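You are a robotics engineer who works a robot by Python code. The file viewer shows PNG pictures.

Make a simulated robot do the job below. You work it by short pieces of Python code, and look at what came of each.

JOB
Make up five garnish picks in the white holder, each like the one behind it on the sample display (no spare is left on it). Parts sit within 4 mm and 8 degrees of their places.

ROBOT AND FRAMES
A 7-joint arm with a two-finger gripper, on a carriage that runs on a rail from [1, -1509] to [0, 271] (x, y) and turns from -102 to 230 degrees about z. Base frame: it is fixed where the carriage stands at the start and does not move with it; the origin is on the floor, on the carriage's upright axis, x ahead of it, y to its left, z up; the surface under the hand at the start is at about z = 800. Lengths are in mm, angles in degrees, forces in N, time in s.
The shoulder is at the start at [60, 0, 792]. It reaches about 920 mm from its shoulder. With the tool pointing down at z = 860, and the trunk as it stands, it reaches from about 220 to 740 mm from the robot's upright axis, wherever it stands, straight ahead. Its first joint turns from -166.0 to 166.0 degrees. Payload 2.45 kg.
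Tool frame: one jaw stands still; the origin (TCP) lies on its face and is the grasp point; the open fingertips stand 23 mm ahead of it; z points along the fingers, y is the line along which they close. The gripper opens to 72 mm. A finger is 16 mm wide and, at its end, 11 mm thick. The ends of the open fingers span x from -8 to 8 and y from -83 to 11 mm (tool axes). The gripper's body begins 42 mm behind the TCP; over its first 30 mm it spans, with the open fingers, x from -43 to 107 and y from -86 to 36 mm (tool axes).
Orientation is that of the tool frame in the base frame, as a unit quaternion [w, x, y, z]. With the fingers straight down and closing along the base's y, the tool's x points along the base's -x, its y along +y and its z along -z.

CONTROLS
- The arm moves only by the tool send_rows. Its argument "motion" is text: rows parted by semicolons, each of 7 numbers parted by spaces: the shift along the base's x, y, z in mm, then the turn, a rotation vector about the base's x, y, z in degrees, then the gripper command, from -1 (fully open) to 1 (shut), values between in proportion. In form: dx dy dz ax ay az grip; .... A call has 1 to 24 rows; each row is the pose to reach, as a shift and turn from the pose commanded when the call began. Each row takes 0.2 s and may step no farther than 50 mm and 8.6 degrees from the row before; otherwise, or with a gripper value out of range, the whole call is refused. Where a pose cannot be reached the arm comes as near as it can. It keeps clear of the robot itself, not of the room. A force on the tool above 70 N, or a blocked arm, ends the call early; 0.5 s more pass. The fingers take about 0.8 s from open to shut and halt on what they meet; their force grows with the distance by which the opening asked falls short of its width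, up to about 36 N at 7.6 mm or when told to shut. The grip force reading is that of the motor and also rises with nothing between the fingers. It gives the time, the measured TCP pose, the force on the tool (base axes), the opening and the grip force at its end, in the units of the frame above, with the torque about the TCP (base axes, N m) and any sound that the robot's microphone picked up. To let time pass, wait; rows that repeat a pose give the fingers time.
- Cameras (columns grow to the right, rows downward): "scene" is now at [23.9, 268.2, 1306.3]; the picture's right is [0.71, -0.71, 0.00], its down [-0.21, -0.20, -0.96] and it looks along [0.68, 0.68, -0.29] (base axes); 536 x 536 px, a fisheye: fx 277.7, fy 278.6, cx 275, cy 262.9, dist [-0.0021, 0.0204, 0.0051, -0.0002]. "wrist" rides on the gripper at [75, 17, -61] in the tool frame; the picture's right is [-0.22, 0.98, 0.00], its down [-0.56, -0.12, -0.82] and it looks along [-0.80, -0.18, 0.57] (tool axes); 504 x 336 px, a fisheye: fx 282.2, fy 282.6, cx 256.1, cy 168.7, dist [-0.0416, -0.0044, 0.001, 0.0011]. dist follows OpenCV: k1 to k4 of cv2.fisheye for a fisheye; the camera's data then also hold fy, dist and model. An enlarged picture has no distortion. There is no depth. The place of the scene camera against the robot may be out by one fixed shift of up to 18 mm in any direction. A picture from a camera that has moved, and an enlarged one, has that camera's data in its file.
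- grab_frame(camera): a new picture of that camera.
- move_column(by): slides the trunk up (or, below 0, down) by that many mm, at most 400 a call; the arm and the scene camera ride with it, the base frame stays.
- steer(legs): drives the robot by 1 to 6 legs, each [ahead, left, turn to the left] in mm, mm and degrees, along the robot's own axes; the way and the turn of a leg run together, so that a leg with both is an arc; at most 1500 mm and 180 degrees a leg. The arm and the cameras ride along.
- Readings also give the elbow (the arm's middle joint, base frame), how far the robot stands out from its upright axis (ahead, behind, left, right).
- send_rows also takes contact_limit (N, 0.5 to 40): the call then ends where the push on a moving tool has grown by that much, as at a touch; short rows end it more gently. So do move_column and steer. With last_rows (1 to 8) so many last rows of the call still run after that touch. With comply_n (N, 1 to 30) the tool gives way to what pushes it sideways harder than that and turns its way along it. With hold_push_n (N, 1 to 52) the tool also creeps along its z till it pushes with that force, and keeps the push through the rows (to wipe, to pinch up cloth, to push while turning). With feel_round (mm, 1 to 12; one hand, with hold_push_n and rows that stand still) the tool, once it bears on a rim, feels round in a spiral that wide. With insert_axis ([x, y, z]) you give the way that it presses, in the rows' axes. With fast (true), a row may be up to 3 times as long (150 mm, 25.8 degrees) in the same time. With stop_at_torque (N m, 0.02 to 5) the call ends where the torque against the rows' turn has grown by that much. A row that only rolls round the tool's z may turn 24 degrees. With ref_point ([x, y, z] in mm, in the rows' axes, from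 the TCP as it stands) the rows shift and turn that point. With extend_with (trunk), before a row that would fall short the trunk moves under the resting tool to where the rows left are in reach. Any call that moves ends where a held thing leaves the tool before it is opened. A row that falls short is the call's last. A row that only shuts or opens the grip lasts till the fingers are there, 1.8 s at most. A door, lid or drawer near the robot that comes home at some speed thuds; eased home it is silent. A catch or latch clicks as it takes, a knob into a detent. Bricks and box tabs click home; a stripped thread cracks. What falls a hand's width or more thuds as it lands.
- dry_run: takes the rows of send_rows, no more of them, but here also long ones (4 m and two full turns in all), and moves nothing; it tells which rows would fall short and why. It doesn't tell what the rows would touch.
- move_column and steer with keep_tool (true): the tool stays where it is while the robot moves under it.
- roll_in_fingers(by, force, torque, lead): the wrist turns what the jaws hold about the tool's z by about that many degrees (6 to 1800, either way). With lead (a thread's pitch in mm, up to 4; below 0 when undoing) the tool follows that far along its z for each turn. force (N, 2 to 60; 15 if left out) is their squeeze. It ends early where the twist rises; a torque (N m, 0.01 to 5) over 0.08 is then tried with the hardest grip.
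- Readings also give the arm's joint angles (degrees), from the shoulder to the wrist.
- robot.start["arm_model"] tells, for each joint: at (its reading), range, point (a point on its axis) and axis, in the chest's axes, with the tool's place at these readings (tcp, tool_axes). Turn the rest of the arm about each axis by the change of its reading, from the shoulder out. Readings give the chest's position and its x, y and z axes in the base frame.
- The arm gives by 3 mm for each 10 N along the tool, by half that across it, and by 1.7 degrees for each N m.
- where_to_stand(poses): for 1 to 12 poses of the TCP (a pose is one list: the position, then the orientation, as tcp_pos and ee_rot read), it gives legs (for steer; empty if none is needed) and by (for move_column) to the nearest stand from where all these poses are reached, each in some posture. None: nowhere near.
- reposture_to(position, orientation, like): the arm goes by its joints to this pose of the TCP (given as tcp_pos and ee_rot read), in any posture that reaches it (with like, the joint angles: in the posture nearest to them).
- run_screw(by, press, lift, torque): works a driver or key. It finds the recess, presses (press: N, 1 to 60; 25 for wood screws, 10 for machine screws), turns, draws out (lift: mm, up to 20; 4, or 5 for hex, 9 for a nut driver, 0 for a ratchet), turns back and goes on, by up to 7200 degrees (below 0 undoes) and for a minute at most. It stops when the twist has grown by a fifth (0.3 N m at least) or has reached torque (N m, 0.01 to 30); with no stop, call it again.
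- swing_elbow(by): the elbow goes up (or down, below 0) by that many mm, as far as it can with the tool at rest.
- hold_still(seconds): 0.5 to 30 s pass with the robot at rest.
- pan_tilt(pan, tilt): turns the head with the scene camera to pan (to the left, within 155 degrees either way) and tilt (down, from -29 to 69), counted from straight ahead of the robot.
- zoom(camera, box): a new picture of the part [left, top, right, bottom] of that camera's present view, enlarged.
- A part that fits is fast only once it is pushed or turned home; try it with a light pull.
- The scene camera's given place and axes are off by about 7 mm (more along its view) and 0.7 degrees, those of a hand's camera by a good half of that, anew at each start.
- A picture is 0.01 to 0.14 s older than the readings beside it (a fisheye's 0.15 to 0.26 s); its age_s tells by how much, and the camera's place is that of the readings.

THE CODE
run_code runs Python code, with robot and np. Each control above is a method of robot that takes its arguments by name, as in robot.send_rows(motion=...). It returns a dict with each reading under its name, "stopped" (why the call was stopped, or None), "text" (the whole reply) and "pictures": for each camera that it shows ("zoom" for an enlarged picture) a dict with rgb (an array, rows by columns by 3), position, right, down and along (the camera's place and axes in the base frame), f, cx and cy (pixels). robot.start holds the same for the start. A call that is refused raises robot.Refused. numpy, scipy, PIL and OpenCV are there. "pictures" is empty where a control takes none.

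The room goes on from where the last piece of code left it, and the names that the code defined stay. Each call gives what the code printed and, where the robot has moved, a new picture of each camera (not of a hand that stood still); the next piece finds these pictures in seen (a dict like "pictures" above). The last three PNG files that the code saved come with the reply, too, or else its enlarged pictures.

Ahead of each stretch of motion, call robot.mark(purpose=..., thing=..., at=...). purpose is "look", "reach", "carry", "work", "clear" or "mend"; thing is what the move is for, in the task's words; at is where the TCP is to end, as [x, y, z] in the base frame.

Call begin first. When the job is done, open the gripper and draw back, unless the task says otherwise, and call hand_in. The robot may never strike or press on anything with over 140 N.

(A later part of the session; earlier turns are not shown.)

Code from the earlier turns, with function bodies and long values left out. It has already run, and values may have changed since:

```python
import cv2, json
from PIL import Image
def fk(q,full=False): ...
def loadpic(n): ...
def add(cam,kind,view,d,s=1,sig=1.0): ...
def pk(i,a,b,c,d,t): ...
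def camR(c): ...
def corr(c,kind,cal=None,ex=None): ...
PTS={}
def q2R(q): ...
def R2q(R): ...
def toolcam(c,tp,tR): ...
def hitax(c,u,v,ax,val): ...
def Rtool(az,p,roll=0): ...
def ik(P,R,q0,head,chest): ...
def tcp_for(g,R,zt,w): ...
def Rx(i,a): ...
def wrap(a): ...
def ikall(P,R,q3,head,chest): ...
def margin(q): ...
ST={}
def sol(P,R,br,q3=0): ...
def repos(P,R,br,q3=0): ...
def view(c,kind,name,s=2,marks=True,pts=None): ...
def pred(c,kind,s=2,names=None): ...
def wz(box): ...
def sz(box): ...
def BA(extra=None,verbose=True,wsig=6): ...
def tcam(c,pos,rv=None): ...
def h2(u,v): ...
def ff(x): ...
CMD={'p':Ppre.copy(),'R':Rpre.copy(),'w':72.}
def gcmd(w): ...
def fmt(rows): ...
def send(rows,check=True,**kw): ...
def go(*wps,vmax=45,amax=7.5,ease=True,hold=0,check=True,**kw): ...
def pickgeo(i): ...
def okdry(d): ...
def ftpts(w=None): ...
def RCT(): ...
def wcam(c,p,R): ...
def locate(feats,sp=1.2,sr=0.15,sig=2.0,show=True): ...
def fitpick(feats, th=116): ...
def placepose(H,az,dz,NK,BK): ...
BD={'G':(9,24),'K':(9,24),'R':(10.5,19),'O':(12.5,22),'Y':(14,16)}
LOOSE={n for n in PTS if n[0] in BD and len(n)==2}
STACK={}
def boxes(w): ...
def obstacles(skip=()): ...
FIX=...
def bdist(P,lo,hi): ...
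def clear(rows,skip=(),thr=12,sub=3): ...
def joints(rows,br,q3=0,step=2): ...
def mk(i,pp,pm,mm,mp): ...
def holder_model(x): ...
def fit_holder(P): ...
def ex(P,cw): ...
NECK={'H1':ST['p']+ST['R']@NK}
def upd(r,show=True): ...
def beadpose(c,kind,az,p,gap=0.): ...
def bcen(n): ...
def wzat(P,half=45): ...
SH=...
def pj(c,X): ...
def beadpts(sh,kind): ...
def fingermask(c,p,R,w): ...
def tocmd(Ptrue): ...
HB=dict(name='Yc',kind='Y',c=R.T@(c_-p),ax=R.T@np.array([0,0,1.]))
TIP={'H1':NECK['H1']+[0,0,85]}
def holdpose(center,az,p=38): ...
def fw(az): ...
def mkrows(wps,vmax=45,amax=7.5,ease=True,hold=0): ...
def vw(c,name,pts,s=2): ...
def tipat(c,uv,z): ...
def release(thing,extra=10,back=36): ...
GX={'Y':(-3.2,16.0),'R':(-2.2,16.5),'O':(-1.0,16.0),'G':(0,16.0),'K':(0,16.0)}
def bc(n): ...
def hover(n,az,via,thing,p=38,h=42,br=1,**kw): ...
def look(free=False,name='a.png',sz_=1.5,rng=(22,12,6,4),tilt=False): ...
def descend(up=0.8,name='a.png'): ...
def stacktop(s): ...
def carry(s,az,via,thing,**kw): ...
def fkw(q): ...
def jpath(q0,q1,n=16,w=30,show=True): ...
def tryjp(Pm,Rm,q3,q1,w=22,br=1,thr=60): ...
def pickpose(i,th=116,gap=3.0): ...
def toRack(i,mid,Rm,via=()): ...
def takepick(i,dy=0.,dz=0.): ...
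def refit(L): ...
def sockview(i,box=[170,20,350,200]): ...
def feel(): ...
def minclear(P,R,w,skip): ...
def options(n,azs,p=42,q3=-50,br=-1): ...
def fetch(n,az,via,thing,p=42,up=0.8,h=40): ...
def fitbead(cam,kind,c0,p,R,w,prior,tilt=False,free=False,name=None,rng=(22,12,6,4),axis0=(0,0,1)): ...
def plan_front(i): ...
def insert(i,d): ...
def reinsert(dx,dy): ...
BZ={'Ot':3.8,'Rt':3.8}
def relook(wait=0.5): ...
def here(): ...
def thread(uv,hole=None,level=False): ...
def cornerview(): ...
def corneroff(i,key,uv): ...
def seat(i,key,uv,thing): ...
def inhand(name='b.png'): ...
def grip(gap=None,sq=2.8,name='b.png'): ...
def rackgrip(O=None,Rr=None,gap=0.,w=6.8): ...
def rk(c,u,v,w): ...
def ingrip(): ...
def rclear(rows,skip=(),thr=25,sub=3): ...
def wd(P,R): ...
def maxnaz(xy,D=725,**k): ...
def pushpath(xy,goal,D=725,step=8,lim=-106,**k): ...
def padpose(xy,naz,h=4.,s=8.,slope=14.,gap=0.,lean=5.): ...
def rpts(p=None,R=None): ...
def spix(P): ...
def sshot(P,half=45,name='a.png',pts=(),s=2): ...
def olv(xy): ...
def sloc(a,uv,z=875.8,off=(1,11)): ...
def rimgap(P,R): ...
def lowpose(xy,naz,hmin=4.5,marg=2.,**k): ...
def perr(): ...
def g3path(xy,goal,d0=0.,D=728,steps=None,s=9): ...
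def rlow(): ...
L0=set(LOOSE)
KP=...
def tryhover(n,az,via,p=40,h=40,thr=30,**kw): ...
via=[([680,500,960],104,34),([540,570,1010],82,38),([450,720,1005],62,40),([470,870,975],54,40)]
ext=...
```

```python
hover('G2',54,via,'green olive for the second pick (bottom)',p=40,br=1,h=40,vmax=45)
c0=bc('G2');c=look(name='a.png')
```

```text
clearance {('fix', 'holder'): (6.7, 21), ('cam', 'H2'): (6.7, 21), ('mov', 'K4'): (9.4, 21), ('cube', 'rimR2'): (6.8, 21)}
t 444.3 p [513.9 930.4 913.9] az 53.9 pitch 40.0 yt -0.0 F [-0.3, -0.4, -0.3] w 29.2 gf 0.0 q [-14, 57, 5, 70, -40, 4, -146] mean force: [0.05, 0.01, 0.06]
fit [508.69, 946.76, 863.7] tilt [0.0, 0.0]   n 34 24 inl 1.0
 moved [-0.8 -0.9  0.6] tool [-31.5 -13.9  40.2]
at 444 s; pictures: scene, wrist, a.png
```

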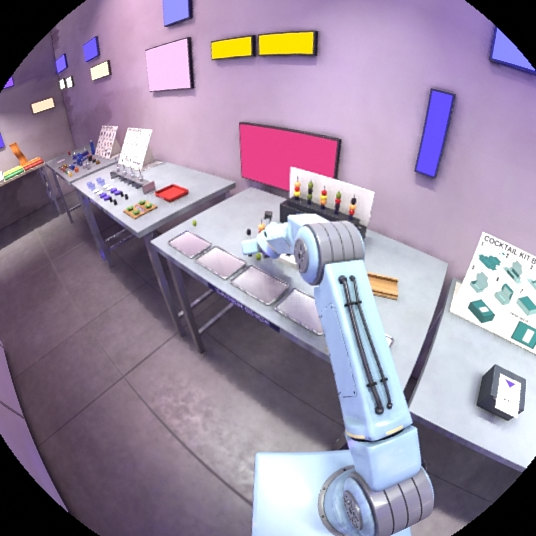

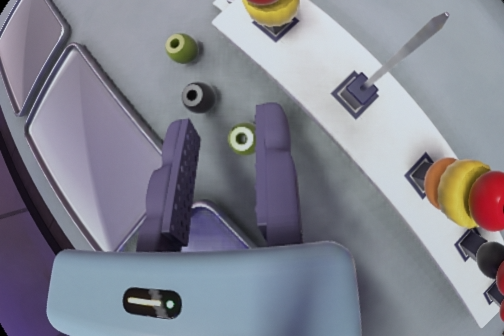

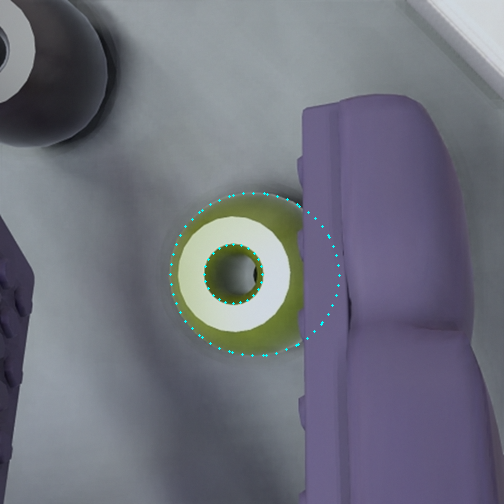

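```python
p_,R_=here()
for n in ('K4','G3'):
    c0=bc(n);a=wzat(c0,40);z0=c0[2]
    c,ax=fitbead(a,n[0],c0,p_,R_,ST['r']['grip_width'],lambda c:[(c[2]-z0)/.3],name='b.png' if n=='K4' else 'c.png',rng=(22,12,6,4));print(n,c-c0);PTS[n][:2]=c[:2]
c=descend(up=0.8,name='a.png');pp_,R=here();print(R.T@(c-pp_))
```

```text
fit [505.6, 984.92, 862.61] tilt [0.0, 0.0]   n 56 24 inl 0.93
K4 [-1.5 -0.6 -0.5]
fit [519.97, 1017.67, 862.58] tilt [0.0, -0.0]   n 56 24 inl 0.88
G3 [-1.6 -2.4 -0.5]
t 446.9 p [513.6 929.2 874.7] az 54.1 pitch 40.0 yt -0.1 F [0.2, -0.5, -0.2] w 29.2 gf 0.0 q [-16, 60, 0, 71, -38, -1, -142] mean force: [-0.15, -0.04, 0.13]
fit [508.25, 946.41, 862.7] tilt [0.0, 0.0]   n 54 24 inl 1.0
 moved [-0.4 -0.3 -0.4] tool [ -1.6 -14.1  16.3]
[ -1.6 -14.1  16.3]
at 447 s; pictures: scene, wrist, b.png, c.png, a.png
```

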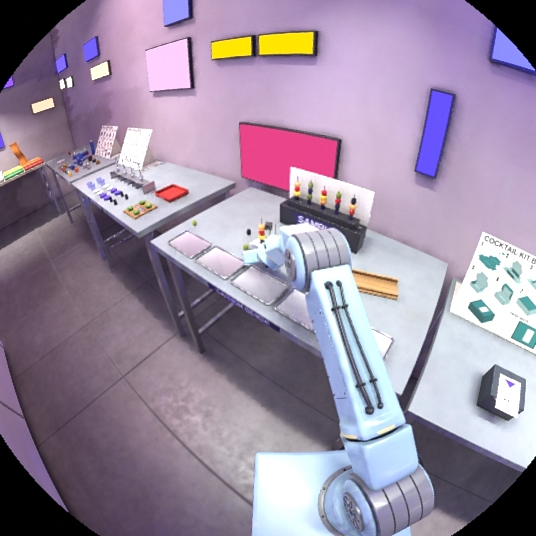

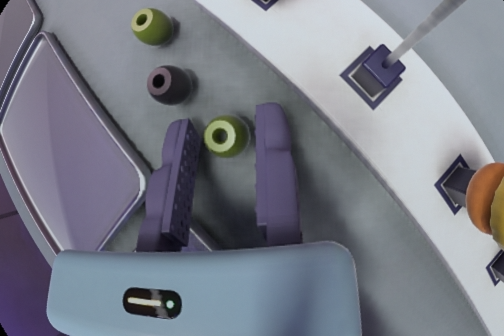

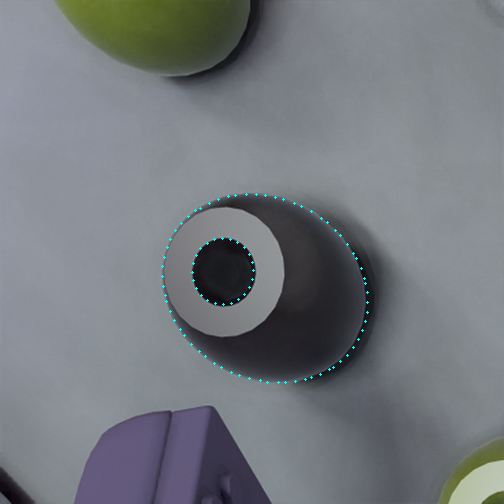

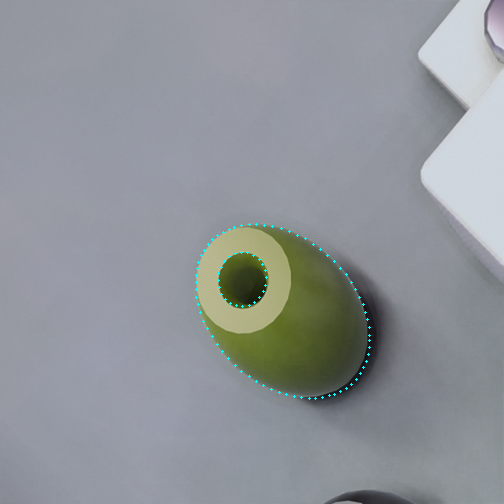

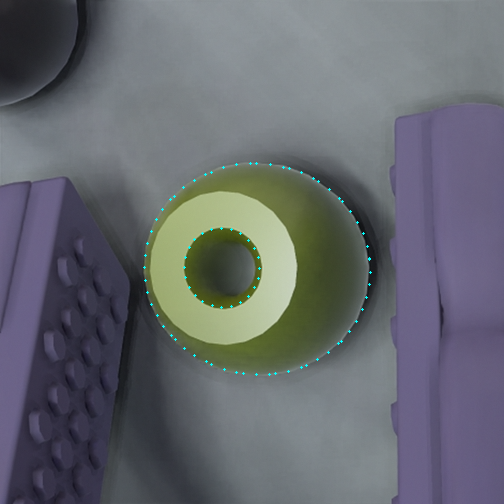

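```python
grip(name='b.png')
hh=SH['G'][1];w=CMD['w']
for az in (0,5):
    Ph,Rh=holdpose(TIP['H2']+[0,0,hh+12]-22*fw(az),az,HB['p'])
    rows=mkrows([(CMD['p']+[0,0,45],CMD['R'],w),(np.array([508,920,975.]),Rtool(30,40),w),(Ph,Rh,w)],hold=2)
    Pe,_=holdpose([TIP['H2'][0],TIP['H2'][1],stacktop('H2')+hh],az,HB['p']);P2,_=holdpose(TIP['H2']+[0,0,hh+5],az,HB['p'])
    ext=rows+[(P2,Rh,w),((P2+Pe)/2,Rh,w),(Pe,Rh,w)];clear(rows,skip=('table',),thr=25);clear(ext,skip=('table','H2'),thr=25);print(len(rows),robot.dry_run(motion=fmt(ext))['text'])
```

```text
t 448.6 p [510.6 930.6 874.2] az 53.9 pitch 40.0 yt -0.0 F [-0.6, 0.2, -0.6] w 18.1 gf 13.0 q [-17, 60, -1, 71, -37, -2, -142] mean force: [0.03, -0.09, 0.17]
fit [510.05, 946.23, 863.45] tilt [0.8, 0.3]   n 23 19 inl 1.0
 in hand [-0.1 -9.  16.5] tilt 0.9
clearance {('fix', 'holder'): (11.8, 0), ('mov', 'K4'): (11.9, 0), ('mov', 'rimR2'): (20.3, 0), ('mov', 'rimF2'): (20.3, 0), ('mov', 'rimR3'): (23.2, 0), ('mov', 'rimN3'): (23.2, 0), ('cube', 'rimR2'): (12.6, 0), ('cam', 'H2'): (11.8, 0), ('fix', 'H2'): (23.4, 7), ('mov', 'H2'): (24.9, 12)}
clearance {('fix', 'holder'): (11.8, 0), ('mov', 'K4'): (11.9, 0), ('mov', 'rimR2'): (20.3, 0), ('mov', 'rimF2'): (20.3, 0), ('mov', 'rimR3'): (23.2, 0), ('mov', 'rimN3'): (23.2, 0), ('cube', 'rimR2'): (12.6, 0), ('fix', 'H3b'): (23.9, 15), ('mov', 'holder'): (21.8, 15), ('cam', 'H3'): (16.3, 15)}
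13 every row is in reach
clearance {('fix', 'holder'): (11.8, 0), ('mov', 'K4'): (11.7, 0), ('mov', 'rimR2'): (20.0, 0), ('mov', 'rimF2'): (20.0, 0), ('mov', 'rimR3'): (23.0, 0), ('mov', 'rimN3'): (23.0, 0), ('cube', 'rimR2'): (12.2, 0), ('cam', 'H2'): (11.8, 0), ('fix', 'H2'): (23.1, 7), ('mov', 'H2'): (24.9, 12)}
clearance {('fix', 'holder'): (11.8, 0), ('mov', 'K4'): (11.7, 0), ('mov', 'rimR2'): (20.0, 0), ('mov', 'rimF2'): (20.0, 0), ('mov', 'rimR3'): (23.0, 0), ('mov', 'rimN3'): (23.0, 0), ('cube', 'rimR2'): (12.2, 0), ('fix', 'H3b'): (23.7, 15), ('mov', 'holder'): (21.8, 15), ('cam', 'H3'): (14.8, 15)}
13 every row is in reach
at 449 s; pictures: scene, wrist, b.png
```

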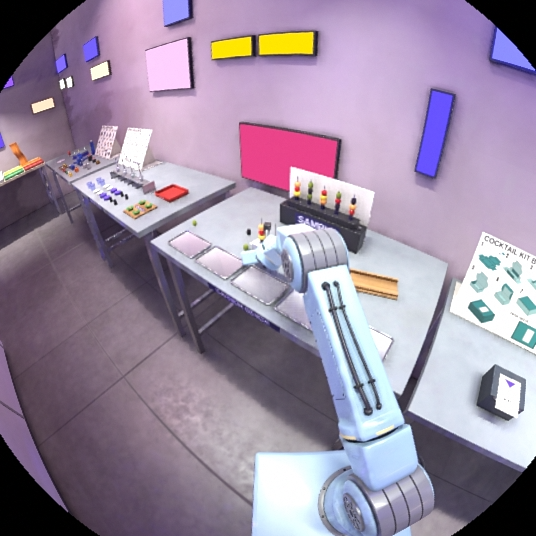

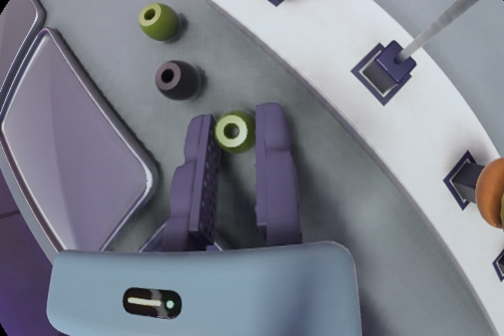

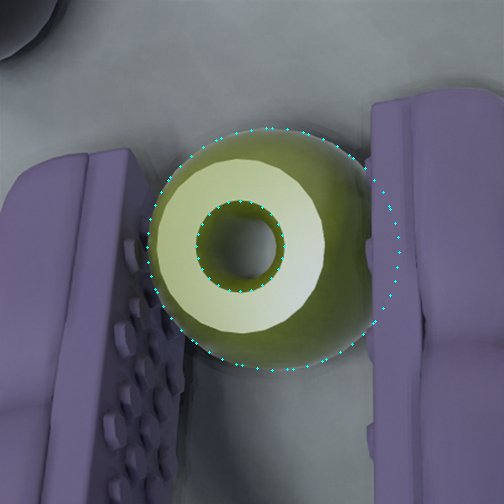

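```python
carry('H2',3,[([508,920,975],30,40)],'green olive onto the second pick (bottom)',vmax=36,amax=7)
```

```text
clearance {('fix', 'holder'): (11.8, 0), ('mov', 'K4'): (11.4, 0), ('cube', 'rimR2'): (11.3, 0), ('cam', 'H2'): (11.8, 0)}
clearance {('fix', 'holder'): (11.8, 0), ('mov', 'K4'): (11.4, 0), ('cube', 'rimR2'): (11.3, 0)}
t 451.5 p [ 535.1  909.6 1014.3] az 3.1 pitch 40.6 yt 0.4 F [0.0, -0.3, -0.4] w 18.1 gf 12.9 q [-33, 63, -32, 44, -32, 58, -129] mean force: [0.05, -0.26, -0.05]
predicted tip, hole [(268, 177), (218, 379)]
at 452 s; pictures: scene, wrist, a.png
```

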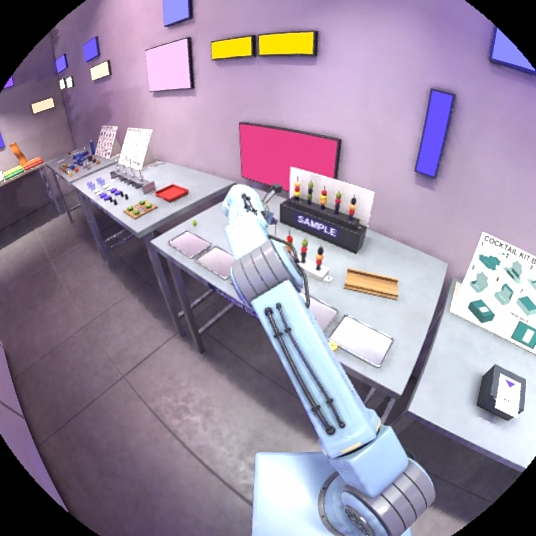

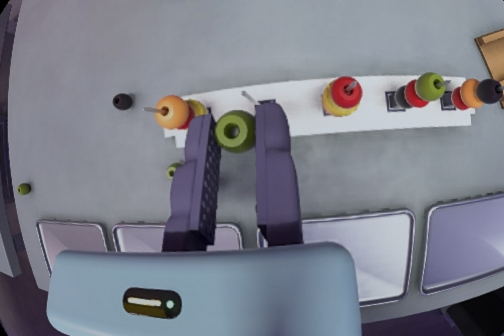

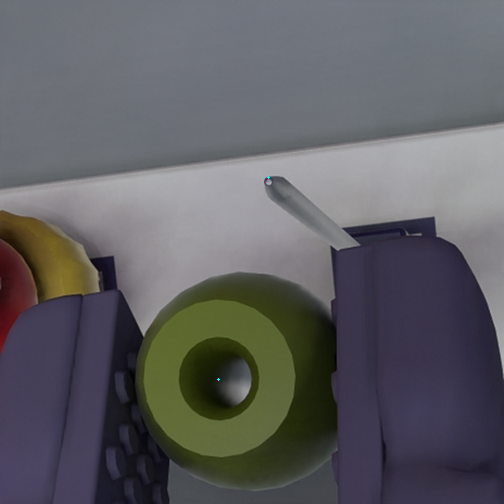

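```python
ok=thread((268,182));print(ok)
if ok:
    STACK['H2'].append('G2');release('green olive on the second pick',extra=10,back=36)
    p,R=here();a=wzat(NECK['H2']+[0,0,20],60);vw(a,'a.png',[],s=1)
    for az in (30,35,40,45):
        tryhover('K4',az,[([490,925,960],18,40)],vmax=36,amax=7,thr=16)
```

```text
tip [569.1 921.3 978.5] was [569.6 921.2 978.5]
t 452.8 p [ 557.2  912.9 1007.6] az 3.2 pitch 40.6 yt 0.5 F [-0.7, -0.4, -0.1] w 18.1 gf 12.9 q [-30, 66, -31, 37, -32, 61, -132]
 off tip [-0.  -1.3 -5.5]
t 454.7 p [560.8 912.3 973.3] az 3.1 pitch 40.6 yt 0.4 F [0.2, 0.5, -0.8] w 18.1 gf 13.1 q [-30, 68, -31, 39, -32, 56, -128]
t 457.6 p [556.8 912.3 919.7] az 3.2 pitch 40.6 yt 0.5 F [0.1, -0.6, -0.3] w 18.1 gf 13.0 q [-31, 71, -31, 43, -32, 50, -122]
bottom over stack 2.2
True
t 459.0 p [520.4 904.8 939.4] az 3.1 pitch 40.3 yt 0.4 F [-0.2, -0.1, 0.4] w 28.1 gf 0.0 q [-38, 66, -35, 54, -30, 46, -119]
10
clearance {('mov', 'G3'): (9.2, 11), ('cube', 'rimR2'): (7.2, 11), ('cube', 'rimF2'): (6.8, 11), ('cube', 'rimN3'): (8.5, 11), ('mov', 'rimR3'): (12.4, 11)}
every row is in reach
10
clearance {('fix', 'holder'): (14.7, 11), ('mov', 'G3'): (10.9, 11), ('mov', 'rimR3'): (11.2, 11), ('cube', 'rimR2'): (6.8, 11), ('cube', 'rimF2'): (6.9, 11), ('cube', 'rimN3'): (12.6, 11)}
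every row is in reach
11
clearance {('fix', 'holder'): (13.4, 12), ('mov', 'G3'): (12.4, 12), ('mov', 'rimR3'): (10.2, 12), ('cube', 'rimR2'): (6.8, 12), ('cube', 'rimF2'): (6.8, 12)}
every row is in reach
12
clearance {('fix', 'holder'): (12.2, 13), ('mov', 'G3'): (13.7, 13), ('mov', 'rimR3'): (9.5, 13), ('cube', 'rimR2'): (6.9, 13), ('cube', 'rimF2'): (7.0, 13)}
every row is in reach
at 459 s; pictures: scene, wrist, b.png, a.png
```

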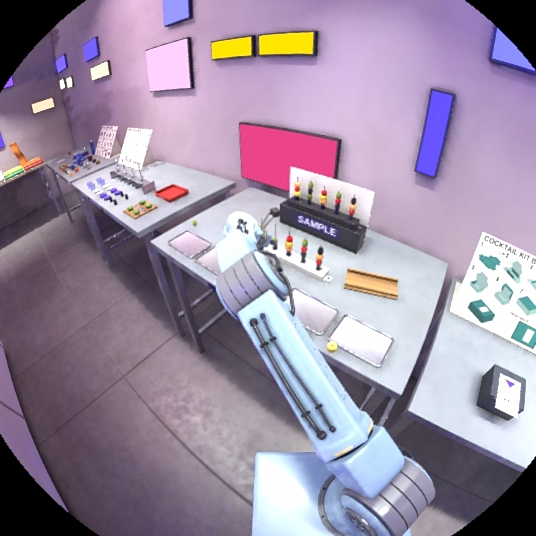

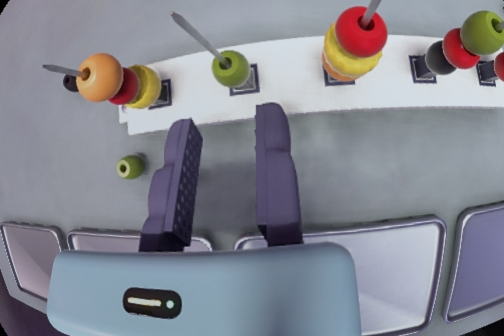

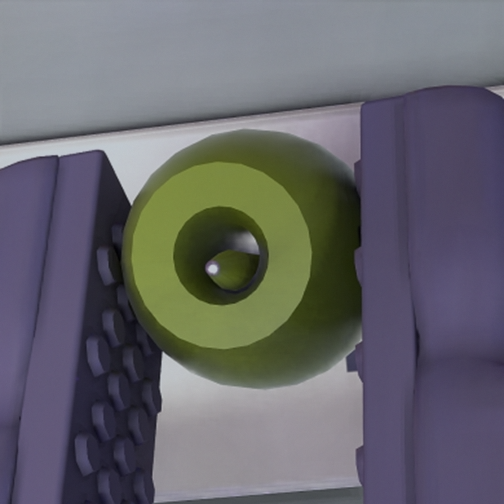

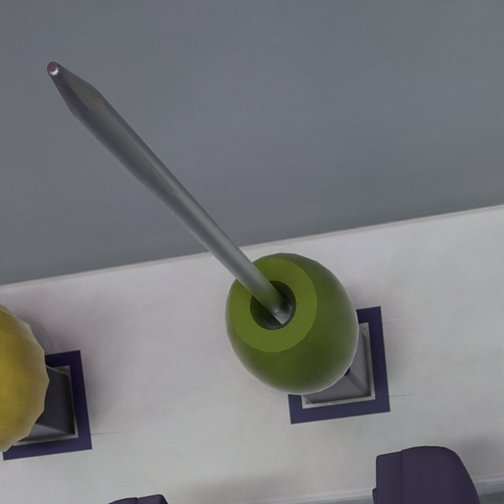

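```python
hover('K4',32,[([502,930,948],17,40)],'black olive for the second pick (middle)',p=40,br=1,h=40,vmax=36,amax=7)
c0=bc('K4');c=look(name='a.png')
assert np.linalg.norm((c-c0)[:2])<4
c=descend(up=0.8,name='a.png');pp_,R=here();g=R.T@(c-pp_);print(g)
assert 0.3<-g[1]-9.5<8 and abs(g[2]-16.5)<4 and -6<g[0]<4
grip(name='b.png')
```

```text
clearance {('mov', 'G3'): (9.9, 11), ('mov', 'rimR3'): (11.9, 11), ('cube', 'rimR2'): (6.8, 11), ('cube', 'rimF2'): (6.8, 11), ('cube', 'rimN3'): (10.0, 11)}
t 461.0 p [500.6 967.  913.9] az 32.1 pitch 40.1 yt -0.2 F [0.1, -0.1, -0.9] w 28.1 gf 0.0 q [-32, 64, -20, 57, -30, 21, -130] mean force: [-0.21, -0.02, 0.21]
fit [506.16, 985.28, 863.28] tilt [0.0, 0.0]   n 33 24 inl 1.0
 moved [0.6 0.4 0.2] tool [-29.7 -12.9  43.2]
t 463.6 p [506.  965.7 873.7] az 32.1 pitch 40.1 yt -0.2 F [0.2, 0.1, 0.2] w 28.1 gf 0.0 q [-32, 68, -22, 57, -30, 18, -126] mean force: [0.09, -0.48, -0.04]
fit [506.95, 985.08, 861.77] tilt [0.0, -0.0]   n 49 24 inl 1.0
 moved [ 0.8 -0.2 -1.3] tool [ -1.9 -15.2  16.4]
[ -1.9 -15.2  16.4]
t 465.3 p [502.  971.1 873.9] az 32.1 pitch 40.1 yt -0.2 F [0.3, 0.0, -0.7] w 17.6 gf 10.5 q [-32, 68, -22, 56, -30, 19, -126] mean force: [-0.12, -0.27, 0.2]
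fit [506.72, 985.19, 861.93] tilt [0.3, -0.3]   n 25 18 inl 0.98
 in hand [-1.7 -8.9 16.6] tilt 0.5
at 465 s; pictures: scene, wrist, a.png, b.png
```

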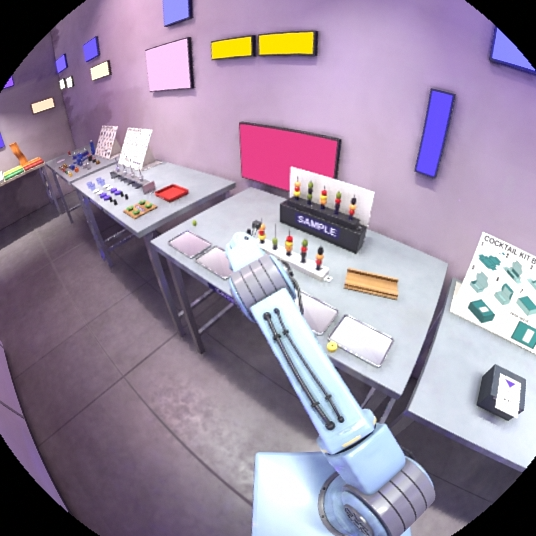

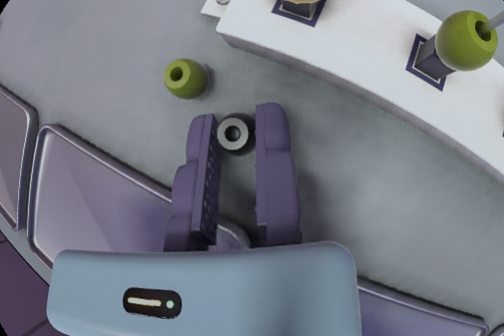

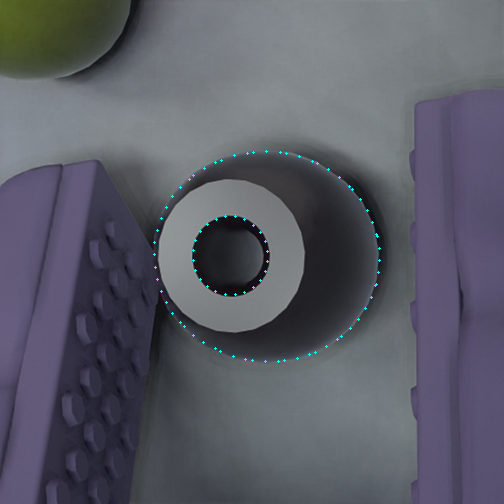

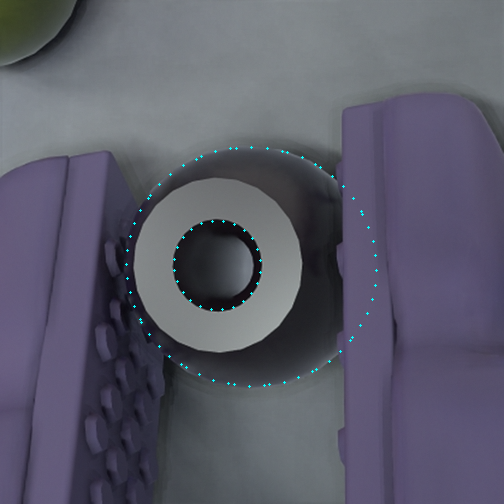

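```python
p_,R_=here();c0=bc('G3');a=wzat(c0,40);z0=c0[2]
c,ax=fitbead(a,'G',c0,p_,R_,ST['r']['grip_width'],lambda c:[(c[2]-z0+.8)/.3],name='c.png',rng=(22,12,6,4));print(c-c0);PTS['G3'][:2]=c[:2]
a=wz([140,0,300,110]);print(vw(a,'b.png',[PTS['C_mp'],PTS['C_mp']*[1,1,0]+[0,0,850.4],[545.3,990,874.3]],s=1));CORN=(a,p_.copy(),R_.copy())
carry('H2',8,[([512,940,985],18,40)],'black olive onto the second pick (middle)',vmax=36,amax=7)
```

```text
fit [520.68, 1018.83, 861.6] tilt [0.0, -0.0]   n 56 24 inl 0.9
[ 0.7  1.2 -1.5]
[(260, 201), (303, 260), (385, 250)]
clearance {('mov', 'G3'): (10.8, 0), ('cube', 'rimR2'): (11.2, 0), ('cube', 'rimF2'): (11.2, 0), ('cube', 'rimN3'): (11.2, 0)}
clearance {('mov', 'G3'): (10.8, 0), ('cube', 'rimR2'): (11.2, 0), ('cube', 'rimF2'): (11.2, 0), ('cube', 'rimN3'): (11.2, 0)}
t 467.4 p [ 537.5  906.2 1015.1] az 8.0 pitch 40.7 yt 0.2 F [-1.1, -0.7, -1.1] w 17.6 gf 10.3 q [-33, 60, -30, 50, -31, 50, -130] mean force: [0.02, -0.22, -0.42]
predicted tip, hole [(262, 174), (217, 375)]
at 467 s; pictures: scene, wrist, c.png, b.png, a.png
```

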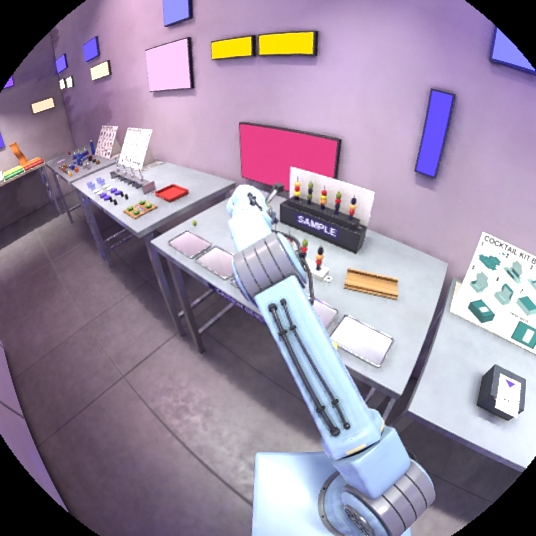

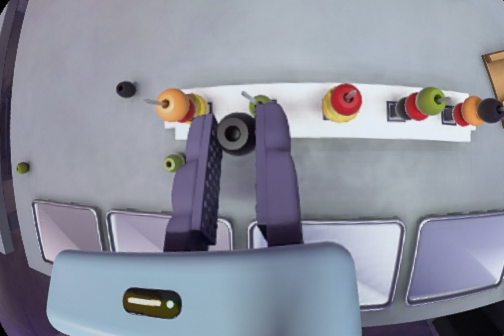

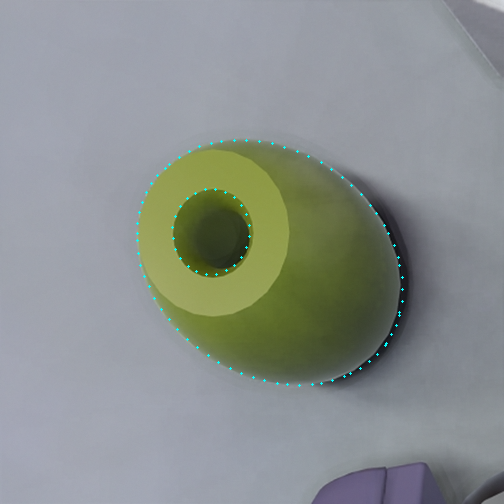

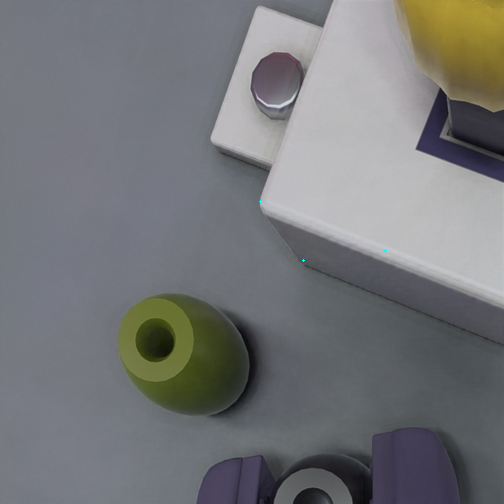

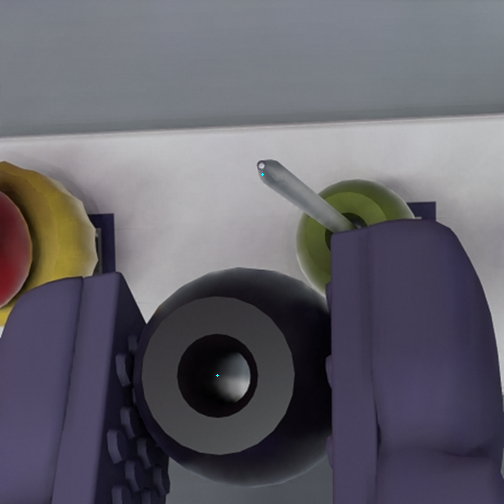

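```python
ok=thread((261,165));print(ok)
if ok:
    STACK['H2'].append('K4');release('black olive on the second pick',extra=10,back=36)
    p,R=here();a=wzat(NECK['H2']+[0,0,35],60);vw(a,'a.png',[],s=1)
    FIX['holder']=([544.3,711,840],[595,1011,874.3])
    for az in (20,22,24,26,28):
      for p_ in (39,):
        P,R=beadpose(bc('G3'),'G',az,p_,3.0);q,e=sol(P,R,1,-25)
        tipc=[P+R@np.array([x,y,23]) for x in (-8,8) for y in (0,11)]
        print(az,p_,'finger tip x max',max(t[0] for t in tipc).round(1),minclear(P+[0,0,1],R,27,('G3','table')),q.round(0),e.round(1),robot.dry_run(motion=fmt([(P+[0,0,65],R,27),(P+[0,0,40],R,27),(P,R,27)]))['text'][:80])
```

```text
tip [570.  921.4 978.5] was [569.1 921.3 978.5]
t 469.0 p [ 560.2  910.1 1008. ] az 8.0 pitch 40.5 yt -0.4 F [0.8, 0.4, 0.1] w 17.6 gf 10.0 q [-30, 63, -29, 43, -30, 52, -132]
 off tip [-0.3  0.8 -4.8]
t 470.8 p [560.3 909.9 973.4] az 7.8 pitch 40.5 yt -0.3 F [-0.6, -0.7, 0.5] w 17.6 gf 10.5 q [-30, 65, -29, 46, -30, 47, -128]
t 472.4 p [559.5 912.1 946.4] az 8.0 pitch 40.5 yt -0.4 F [0.0, 0.4, -0.4] w 17.6 gf 10.4 q [-31, 67, -29, 47, -31, 45, -125]
bottom over stack 2.4
True
t 473.9 p [525.7 903.  968.2] az 7.9 pitch 40.5 yt -0.4 F [0.0, -0.3, -0.7] w 27.6 gf 0.0 q [-36, 61, -31, 58, -32, 41, -120]
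20 39 finger tip x max 538.6 (4.7, 'fix/holder') [ -30.   84.  -25.   19.  -32.   51. -132.] 0.0 every row is in reach
22 39 finger tip x max 539.2 (4.0, 'fix/holder') [ -30.   81.  -25.   25.  -31.   46. -131.] 0.0 every row is in reach
24 39 finger tip x max 539.8 (3.3, 'fix/holder') [ -31.   80.  -25.   29.  -29.   41. -132.] 0.0 every row is in reach
26 39 finger tip x max 540.4 (2.6, 'fix/holder') [ -31.   79.  -25.   32.  -27.   38. -133.] 0.0 every row is in reach
28 39 finger tip x max 541.0 (1.9, 'fix/holder') [ -31.   78.  -25.   34.  -25.   35. -134.] 0.0 every row is in reach
at 474 s; pictures: scene, wrist, b.png, a.png
```

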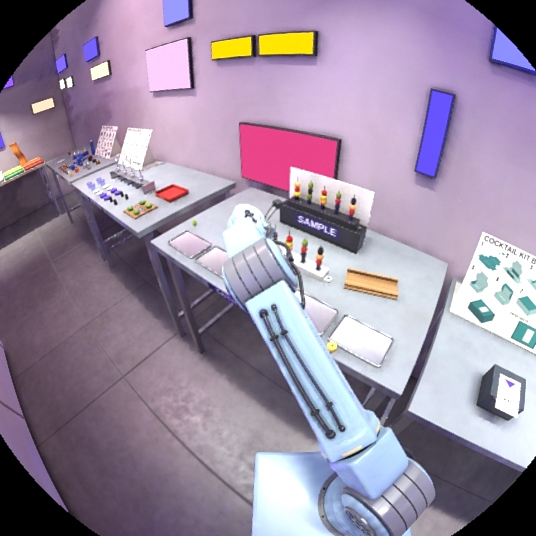

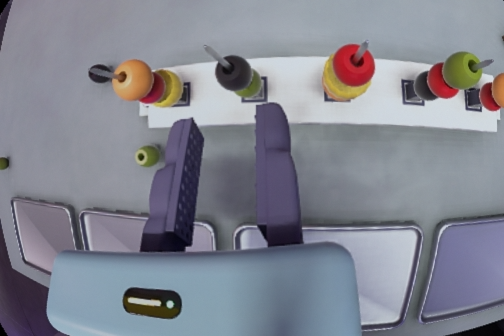

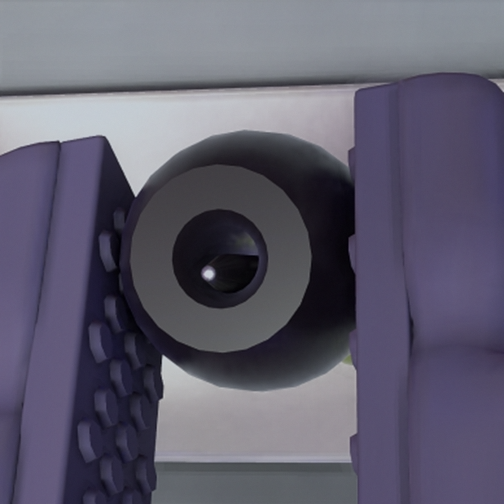

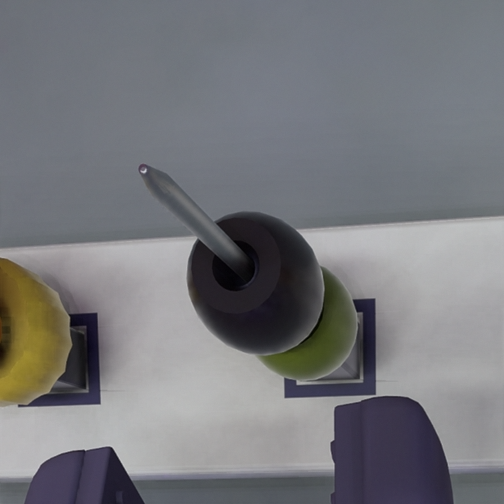

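```python
GX['G']=(0,17.)
for az,p_ in ((21,39),(22,38),(22,39),(23,38)):
    ext=tryhover('G3',az,[([503,945,965],15,40)],p=p_,vmax=36,amax=7,thr=20)
```

```text
9
clearance {('fix', 'holder'): (4.5, 10), ('cube', 'rimR3'): (6.2, 10), ('cube', 'rimN3'): (6.6, 10), ('cam', 'H1'): (11.9, 10)}
every row is in reach
9
clearance {('fix', 'holder'): (4.2, 10), ('cube', 'rimR3'): (4.9, 10), ('cube', 'rimN3'): (5.1, 10), ('cam', 'H1'): (13.1, 10)}
every row is in reach
9
clearance {('fix', 'holder'): (4.1, 10), ('cube', 'rimR3'): (6.2, 10), ('cube', 'rimN3'): (6.3, 10), ('cam', 'H1'): (11.0, 10)}
every row is in reach
9
clearance {('fix', 'H1b'): (19.9, 3), ('fix', 'holder'): (3.8, 10), ('cube', 'rimR3'): (4.9, 10), ('cube', 'rimN3'): (4.9, 10), ('cam', 'H1'): (12.2, 10), ('cube', 'rimR2'): (19.9, 10), ('cube', 'rimF2'): (19.7, 10)}
every row is in reach
at 474 s; pictures: scene, wrist
```

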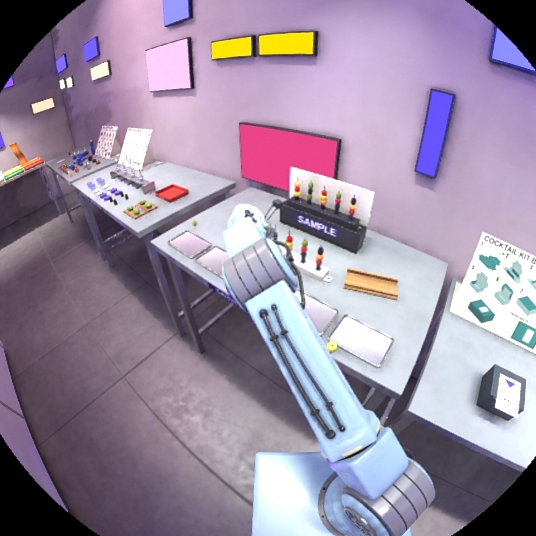

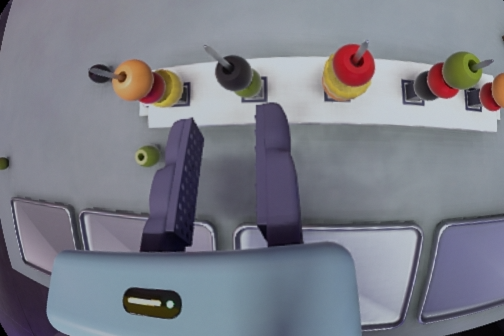

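```python
hover('G3',21.5,[([498,945,965],15,40)],'green olive for the second pick (top)',p=39,br=1,h=40,vmax=32,amax=7)
c0=bc('G3'); c=look(name='a.png'); print(CMD['p']-ST['p'])
```

```text
clearance {('fix', 'holder'): (4.3, 11), ('cube', 'rimR3'): (6.2, 11), ('cube', 'rimN3'): (6.4, 11), ('cam', 'H1'): (11.4, 11)}
t 475.9 p [ 514.  1002.3  913.4] az 21.4 pitch 39.1 yt -0.3 F [0.9, -0.9, 0.1] w 28.4 gf 0.0 q [-30, 78, -23, 26, -33, 49, -134] mean force: [0.02, 0.21, -0.02]
fit [520.27, 1017.41, 862.98] tilt [0.0, 0.0]   n 30 24 inl 1.0
 moved [-0.4 -1.4 -0.1] tool [-31.9 -12.1  41.1]
[-0.5 -1.3  0.4]
at 476 s; pictures: scene, wrist, a.png
```

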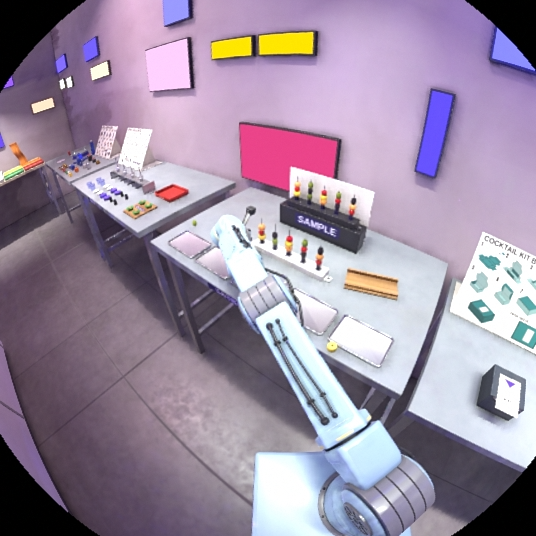

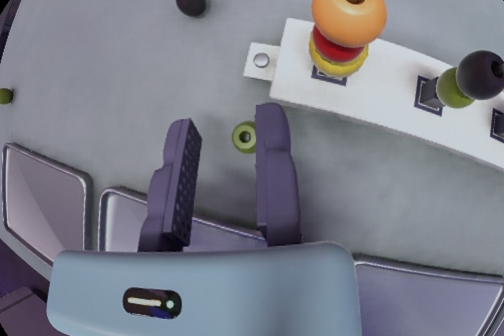

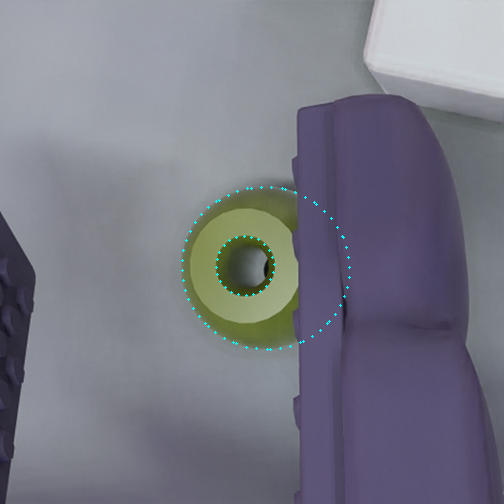

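```python
c=descend(up=1.0,name='a.png');pp_,R=here();g=R.T@(c-pp_);print(g)
assert 0.3<-g[1]-9.5<8 and abs(g[2]-16.5)<3.5 and -6<g[0]<4
grip(name='b.png')
```

```text
t 478.5 p [ 512.9 1000.7  875. ] az 21.4 pitch 39.1 yt -0.3 F [0.2, 0.0, 1.1] w 28.4 gf 0.1 q [-31, 79, -24, 29, -33, 44, -129] mean force: [0.49, 0.26, -0.1]
fit [520.05, 1018.63, 861.32] tilt [0.0, -0.0]   n 53 24 inl 1.0
 moved [-0.2  1.2 -1.8] tool [ -2.1 -14.6  19.2]
[ -2.1 -14.6  19.2]
t 480.3 p [ 511.1 1003.9  875.2] az 21.4 pitch 39.1 yt -0.3 F [0.5, 0.4, -0.1] w 17.5 gf 12.4 q [-30, 81, -24, 26, -33, 46, -130] mean force: [0.02, 0.32, 0.24]
fit [520.33, 1017.44, 862.72] tilt [0.9, -0.5]   n 25 19 inl 1.0
 in hand [-1.1 -9.  18.4] tilt 1.1
at 480 s; pictures: scene, wrist, a.png, b.png
```

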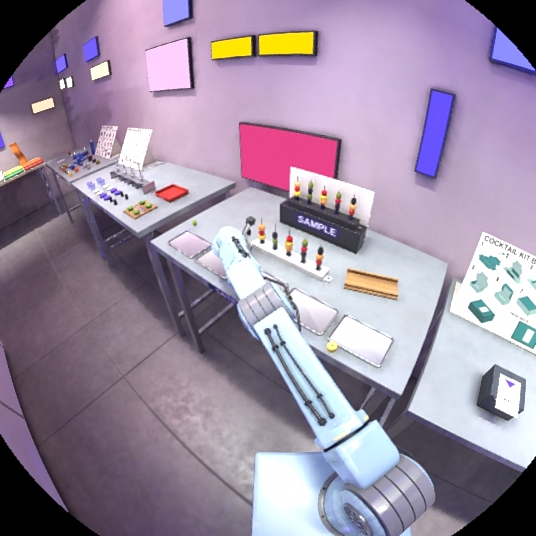

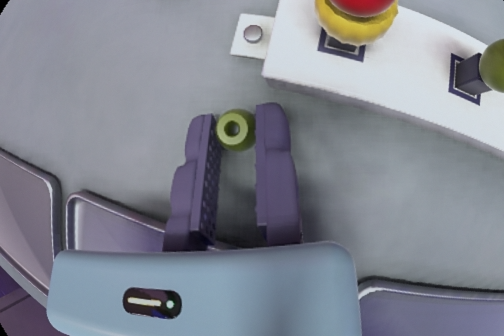

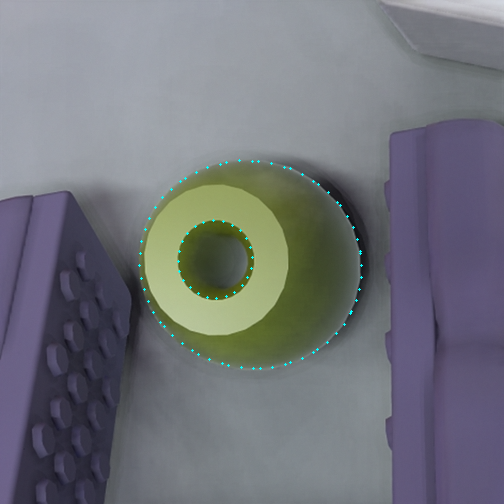

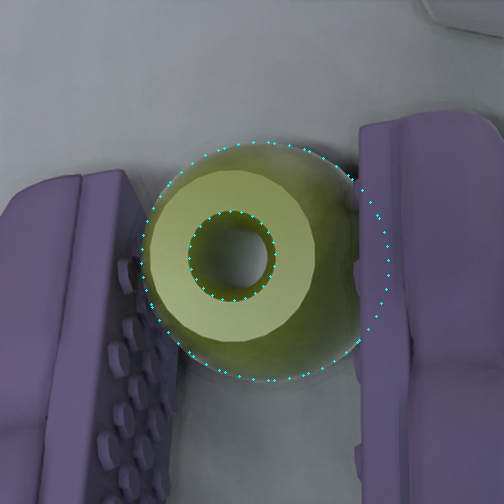

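```python
carry('H2',10,[([502,975,975],17,39),([510,925,1005],12,39)],'green olive onto the second pick (top)',vmax=34,amax=7)
```

```text
clearance {('fix', 'holder'): (7.0, 0), ('cube', 'rimR3'): (11.1, 0)}
clearance {('fix', 'holder'): (7.0, 0), ('cube', 'rimR3'): (11.1, 0)}
t 482.6 p [ 539.7  906.2 1015.3] az 10.1 pitch 39.9 yt 0.4 F [0.2, 0.6, -0.8] w 17.5 gf 12.0 q [-33, 59, -30, 52, -31, 46, -130] mean force: [-0.17, 0.04, -0.13]
predicted tip, hole [(266, 192), (215, 357)]
at 483 s; pictures: scene, wrist, a.png
```

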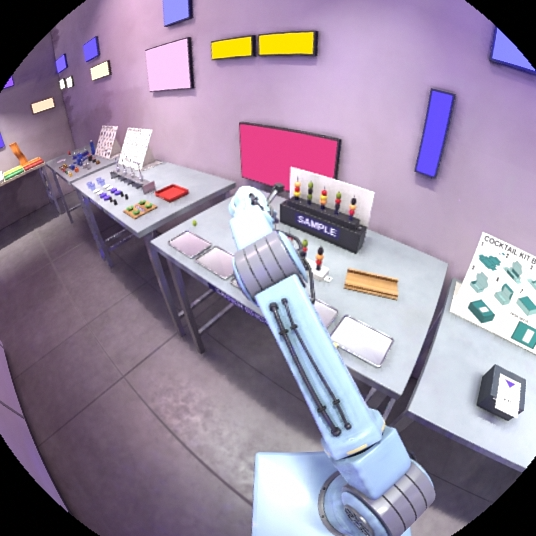

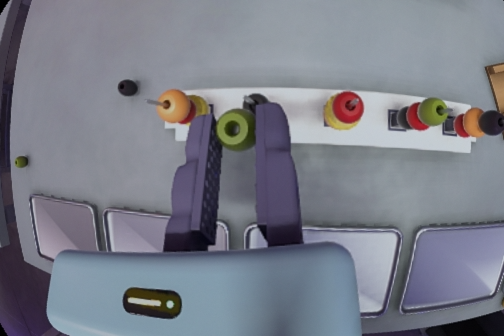

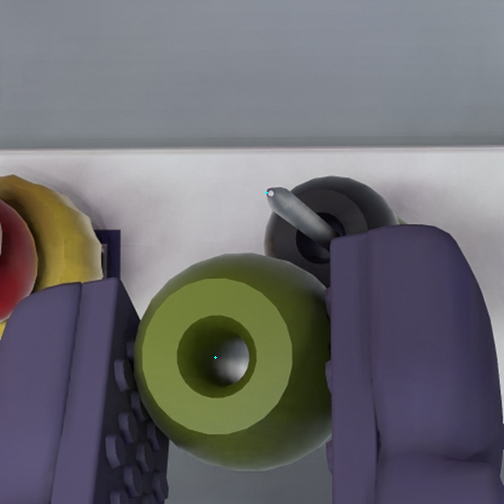

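```python
ok=thread((270,193));print(ok)
if ok:
    STACK['H2'].append('G3');release('top green olive on the second pick',extra=10,back=38)
    p,R=here();a=wzat(NECK['H2']+[0,0,45],60);vw(a,'a.png',[],s=1)
```

```text
tip [569.9 921.  978.5] was [570.  921.4 978.5]
t 483.8 p [ 557.4  911.6 1008.7] az 10.1 pitch 39.9 yt 0.4 F [0.7, 0.3, 0.2] w 17.5 gf 12.7 q [-30, 62, -28, 46, -31, 49, -132]
 off tip [ 0.8 -1.8 -4.8]
t 485.6 p [557.5 911.9 975.9] az 10.0 pitch 39.8 yt 0.4 F [-0.5, 1.0, -0.7] w 17.5 gf 12.6 q [-31, 64, -29, 49, -31, 45, -128]
t 486.4 p [558.2 908.6 970.7] az 9.9 pitch 39.9 yt 0.5 F [-0.6, 0.3, 0.2] w 17.5 gf 12.8 q [-31, 64, -29, 50, -31, 44, -127]
bottom over stack 0.6
True
t 487.9 p [522.5 899.2 990.4] az 9.9 pitch 39.9 yt 0.5 F [0.2, -0.8, -1.3] w 27.5 gf 0.1 q [-36, 58, -31, 60, -32, 40, -123]
at 488 s; pictures: scene, wrist, b.png, a.png
```

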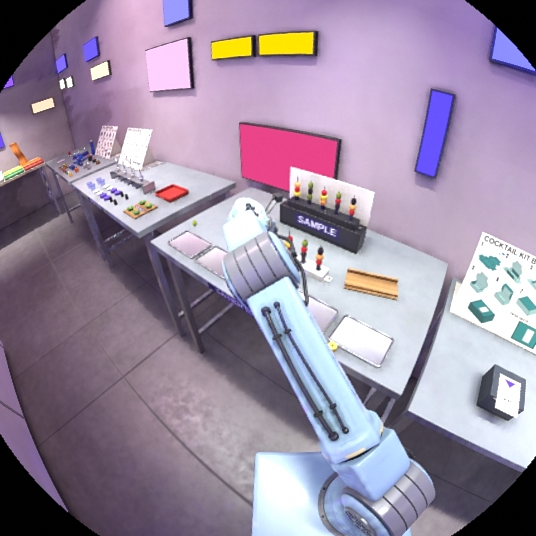

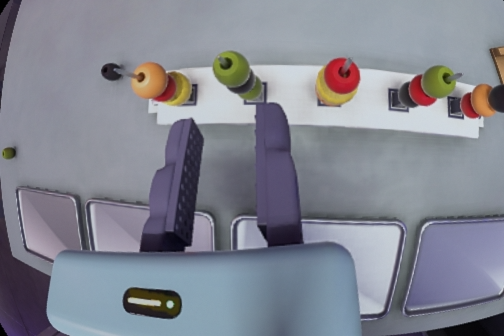

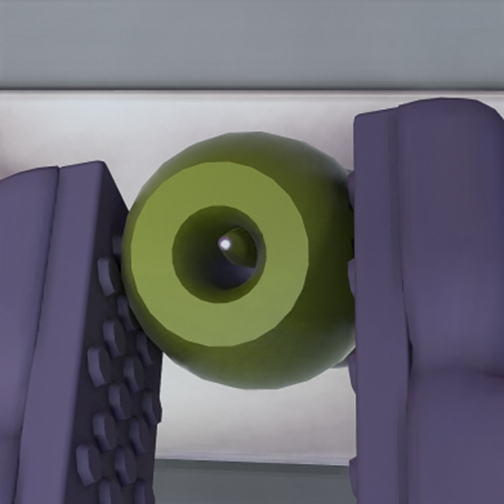

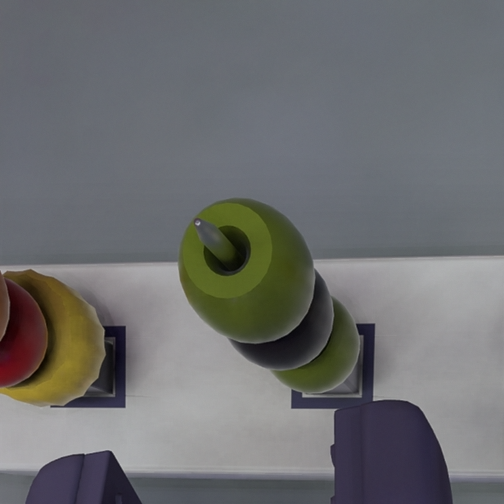

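```python
Pz=np.array([490,490,1040.])
rows=mkrows([(np.array([465,860,1020.]),Rtool(10,42),40),(np.array([450,680,1040.]),Rtool(14,46),65),(Pz,Rtool(15,50),72)],vmax=45,hold=2);clear(rows,thr=45)
robot.mark(purpose='clear',thing='finished garnish picks',at=Pz.tolist())
r=send(rows)
F1=sz([235,165,385,295]);Image.fromarray(cv2.resize(np.ascontiguousarray(F1['rgb']),None,fx=2,fy=2,interpolation=cv2.INTER_CUBIC)).save('a.png')
F2=sz([245,210,335,290]);Image.fromarray(cv2.resize(np.ascontiguousarray(F2['rgb']),None,fx=2,fy=2,interpolation=cv2.INTER_CUBIC)).save('b.png')
F3=sz([150,170,420,400]);Image.fromarray(cv2.resize(np.ascontiguousarray(F3['rgb']),None,fx=2,fy=2,interpolation=cv2.INTER_CUBIC)).save('c.png')
```

```text
clearance {('fix', 'H3'): (35.9, 0), ('mov', 'H2'): (34.7, 0)}
t 490.9 p [ 491.7  490.2 1040.7] az 15.0 pitch 50.0 yt -0.2 F [-0.2, 0.5, 0.4] w 70.7 gf 0.1 q [-6, 12, -20, 126, -41, 4, -131] mean force: [-0.08, -0.19, -0.18]
at 491 s; pictures: scene, wrist, a.png, b.png, c.png
```

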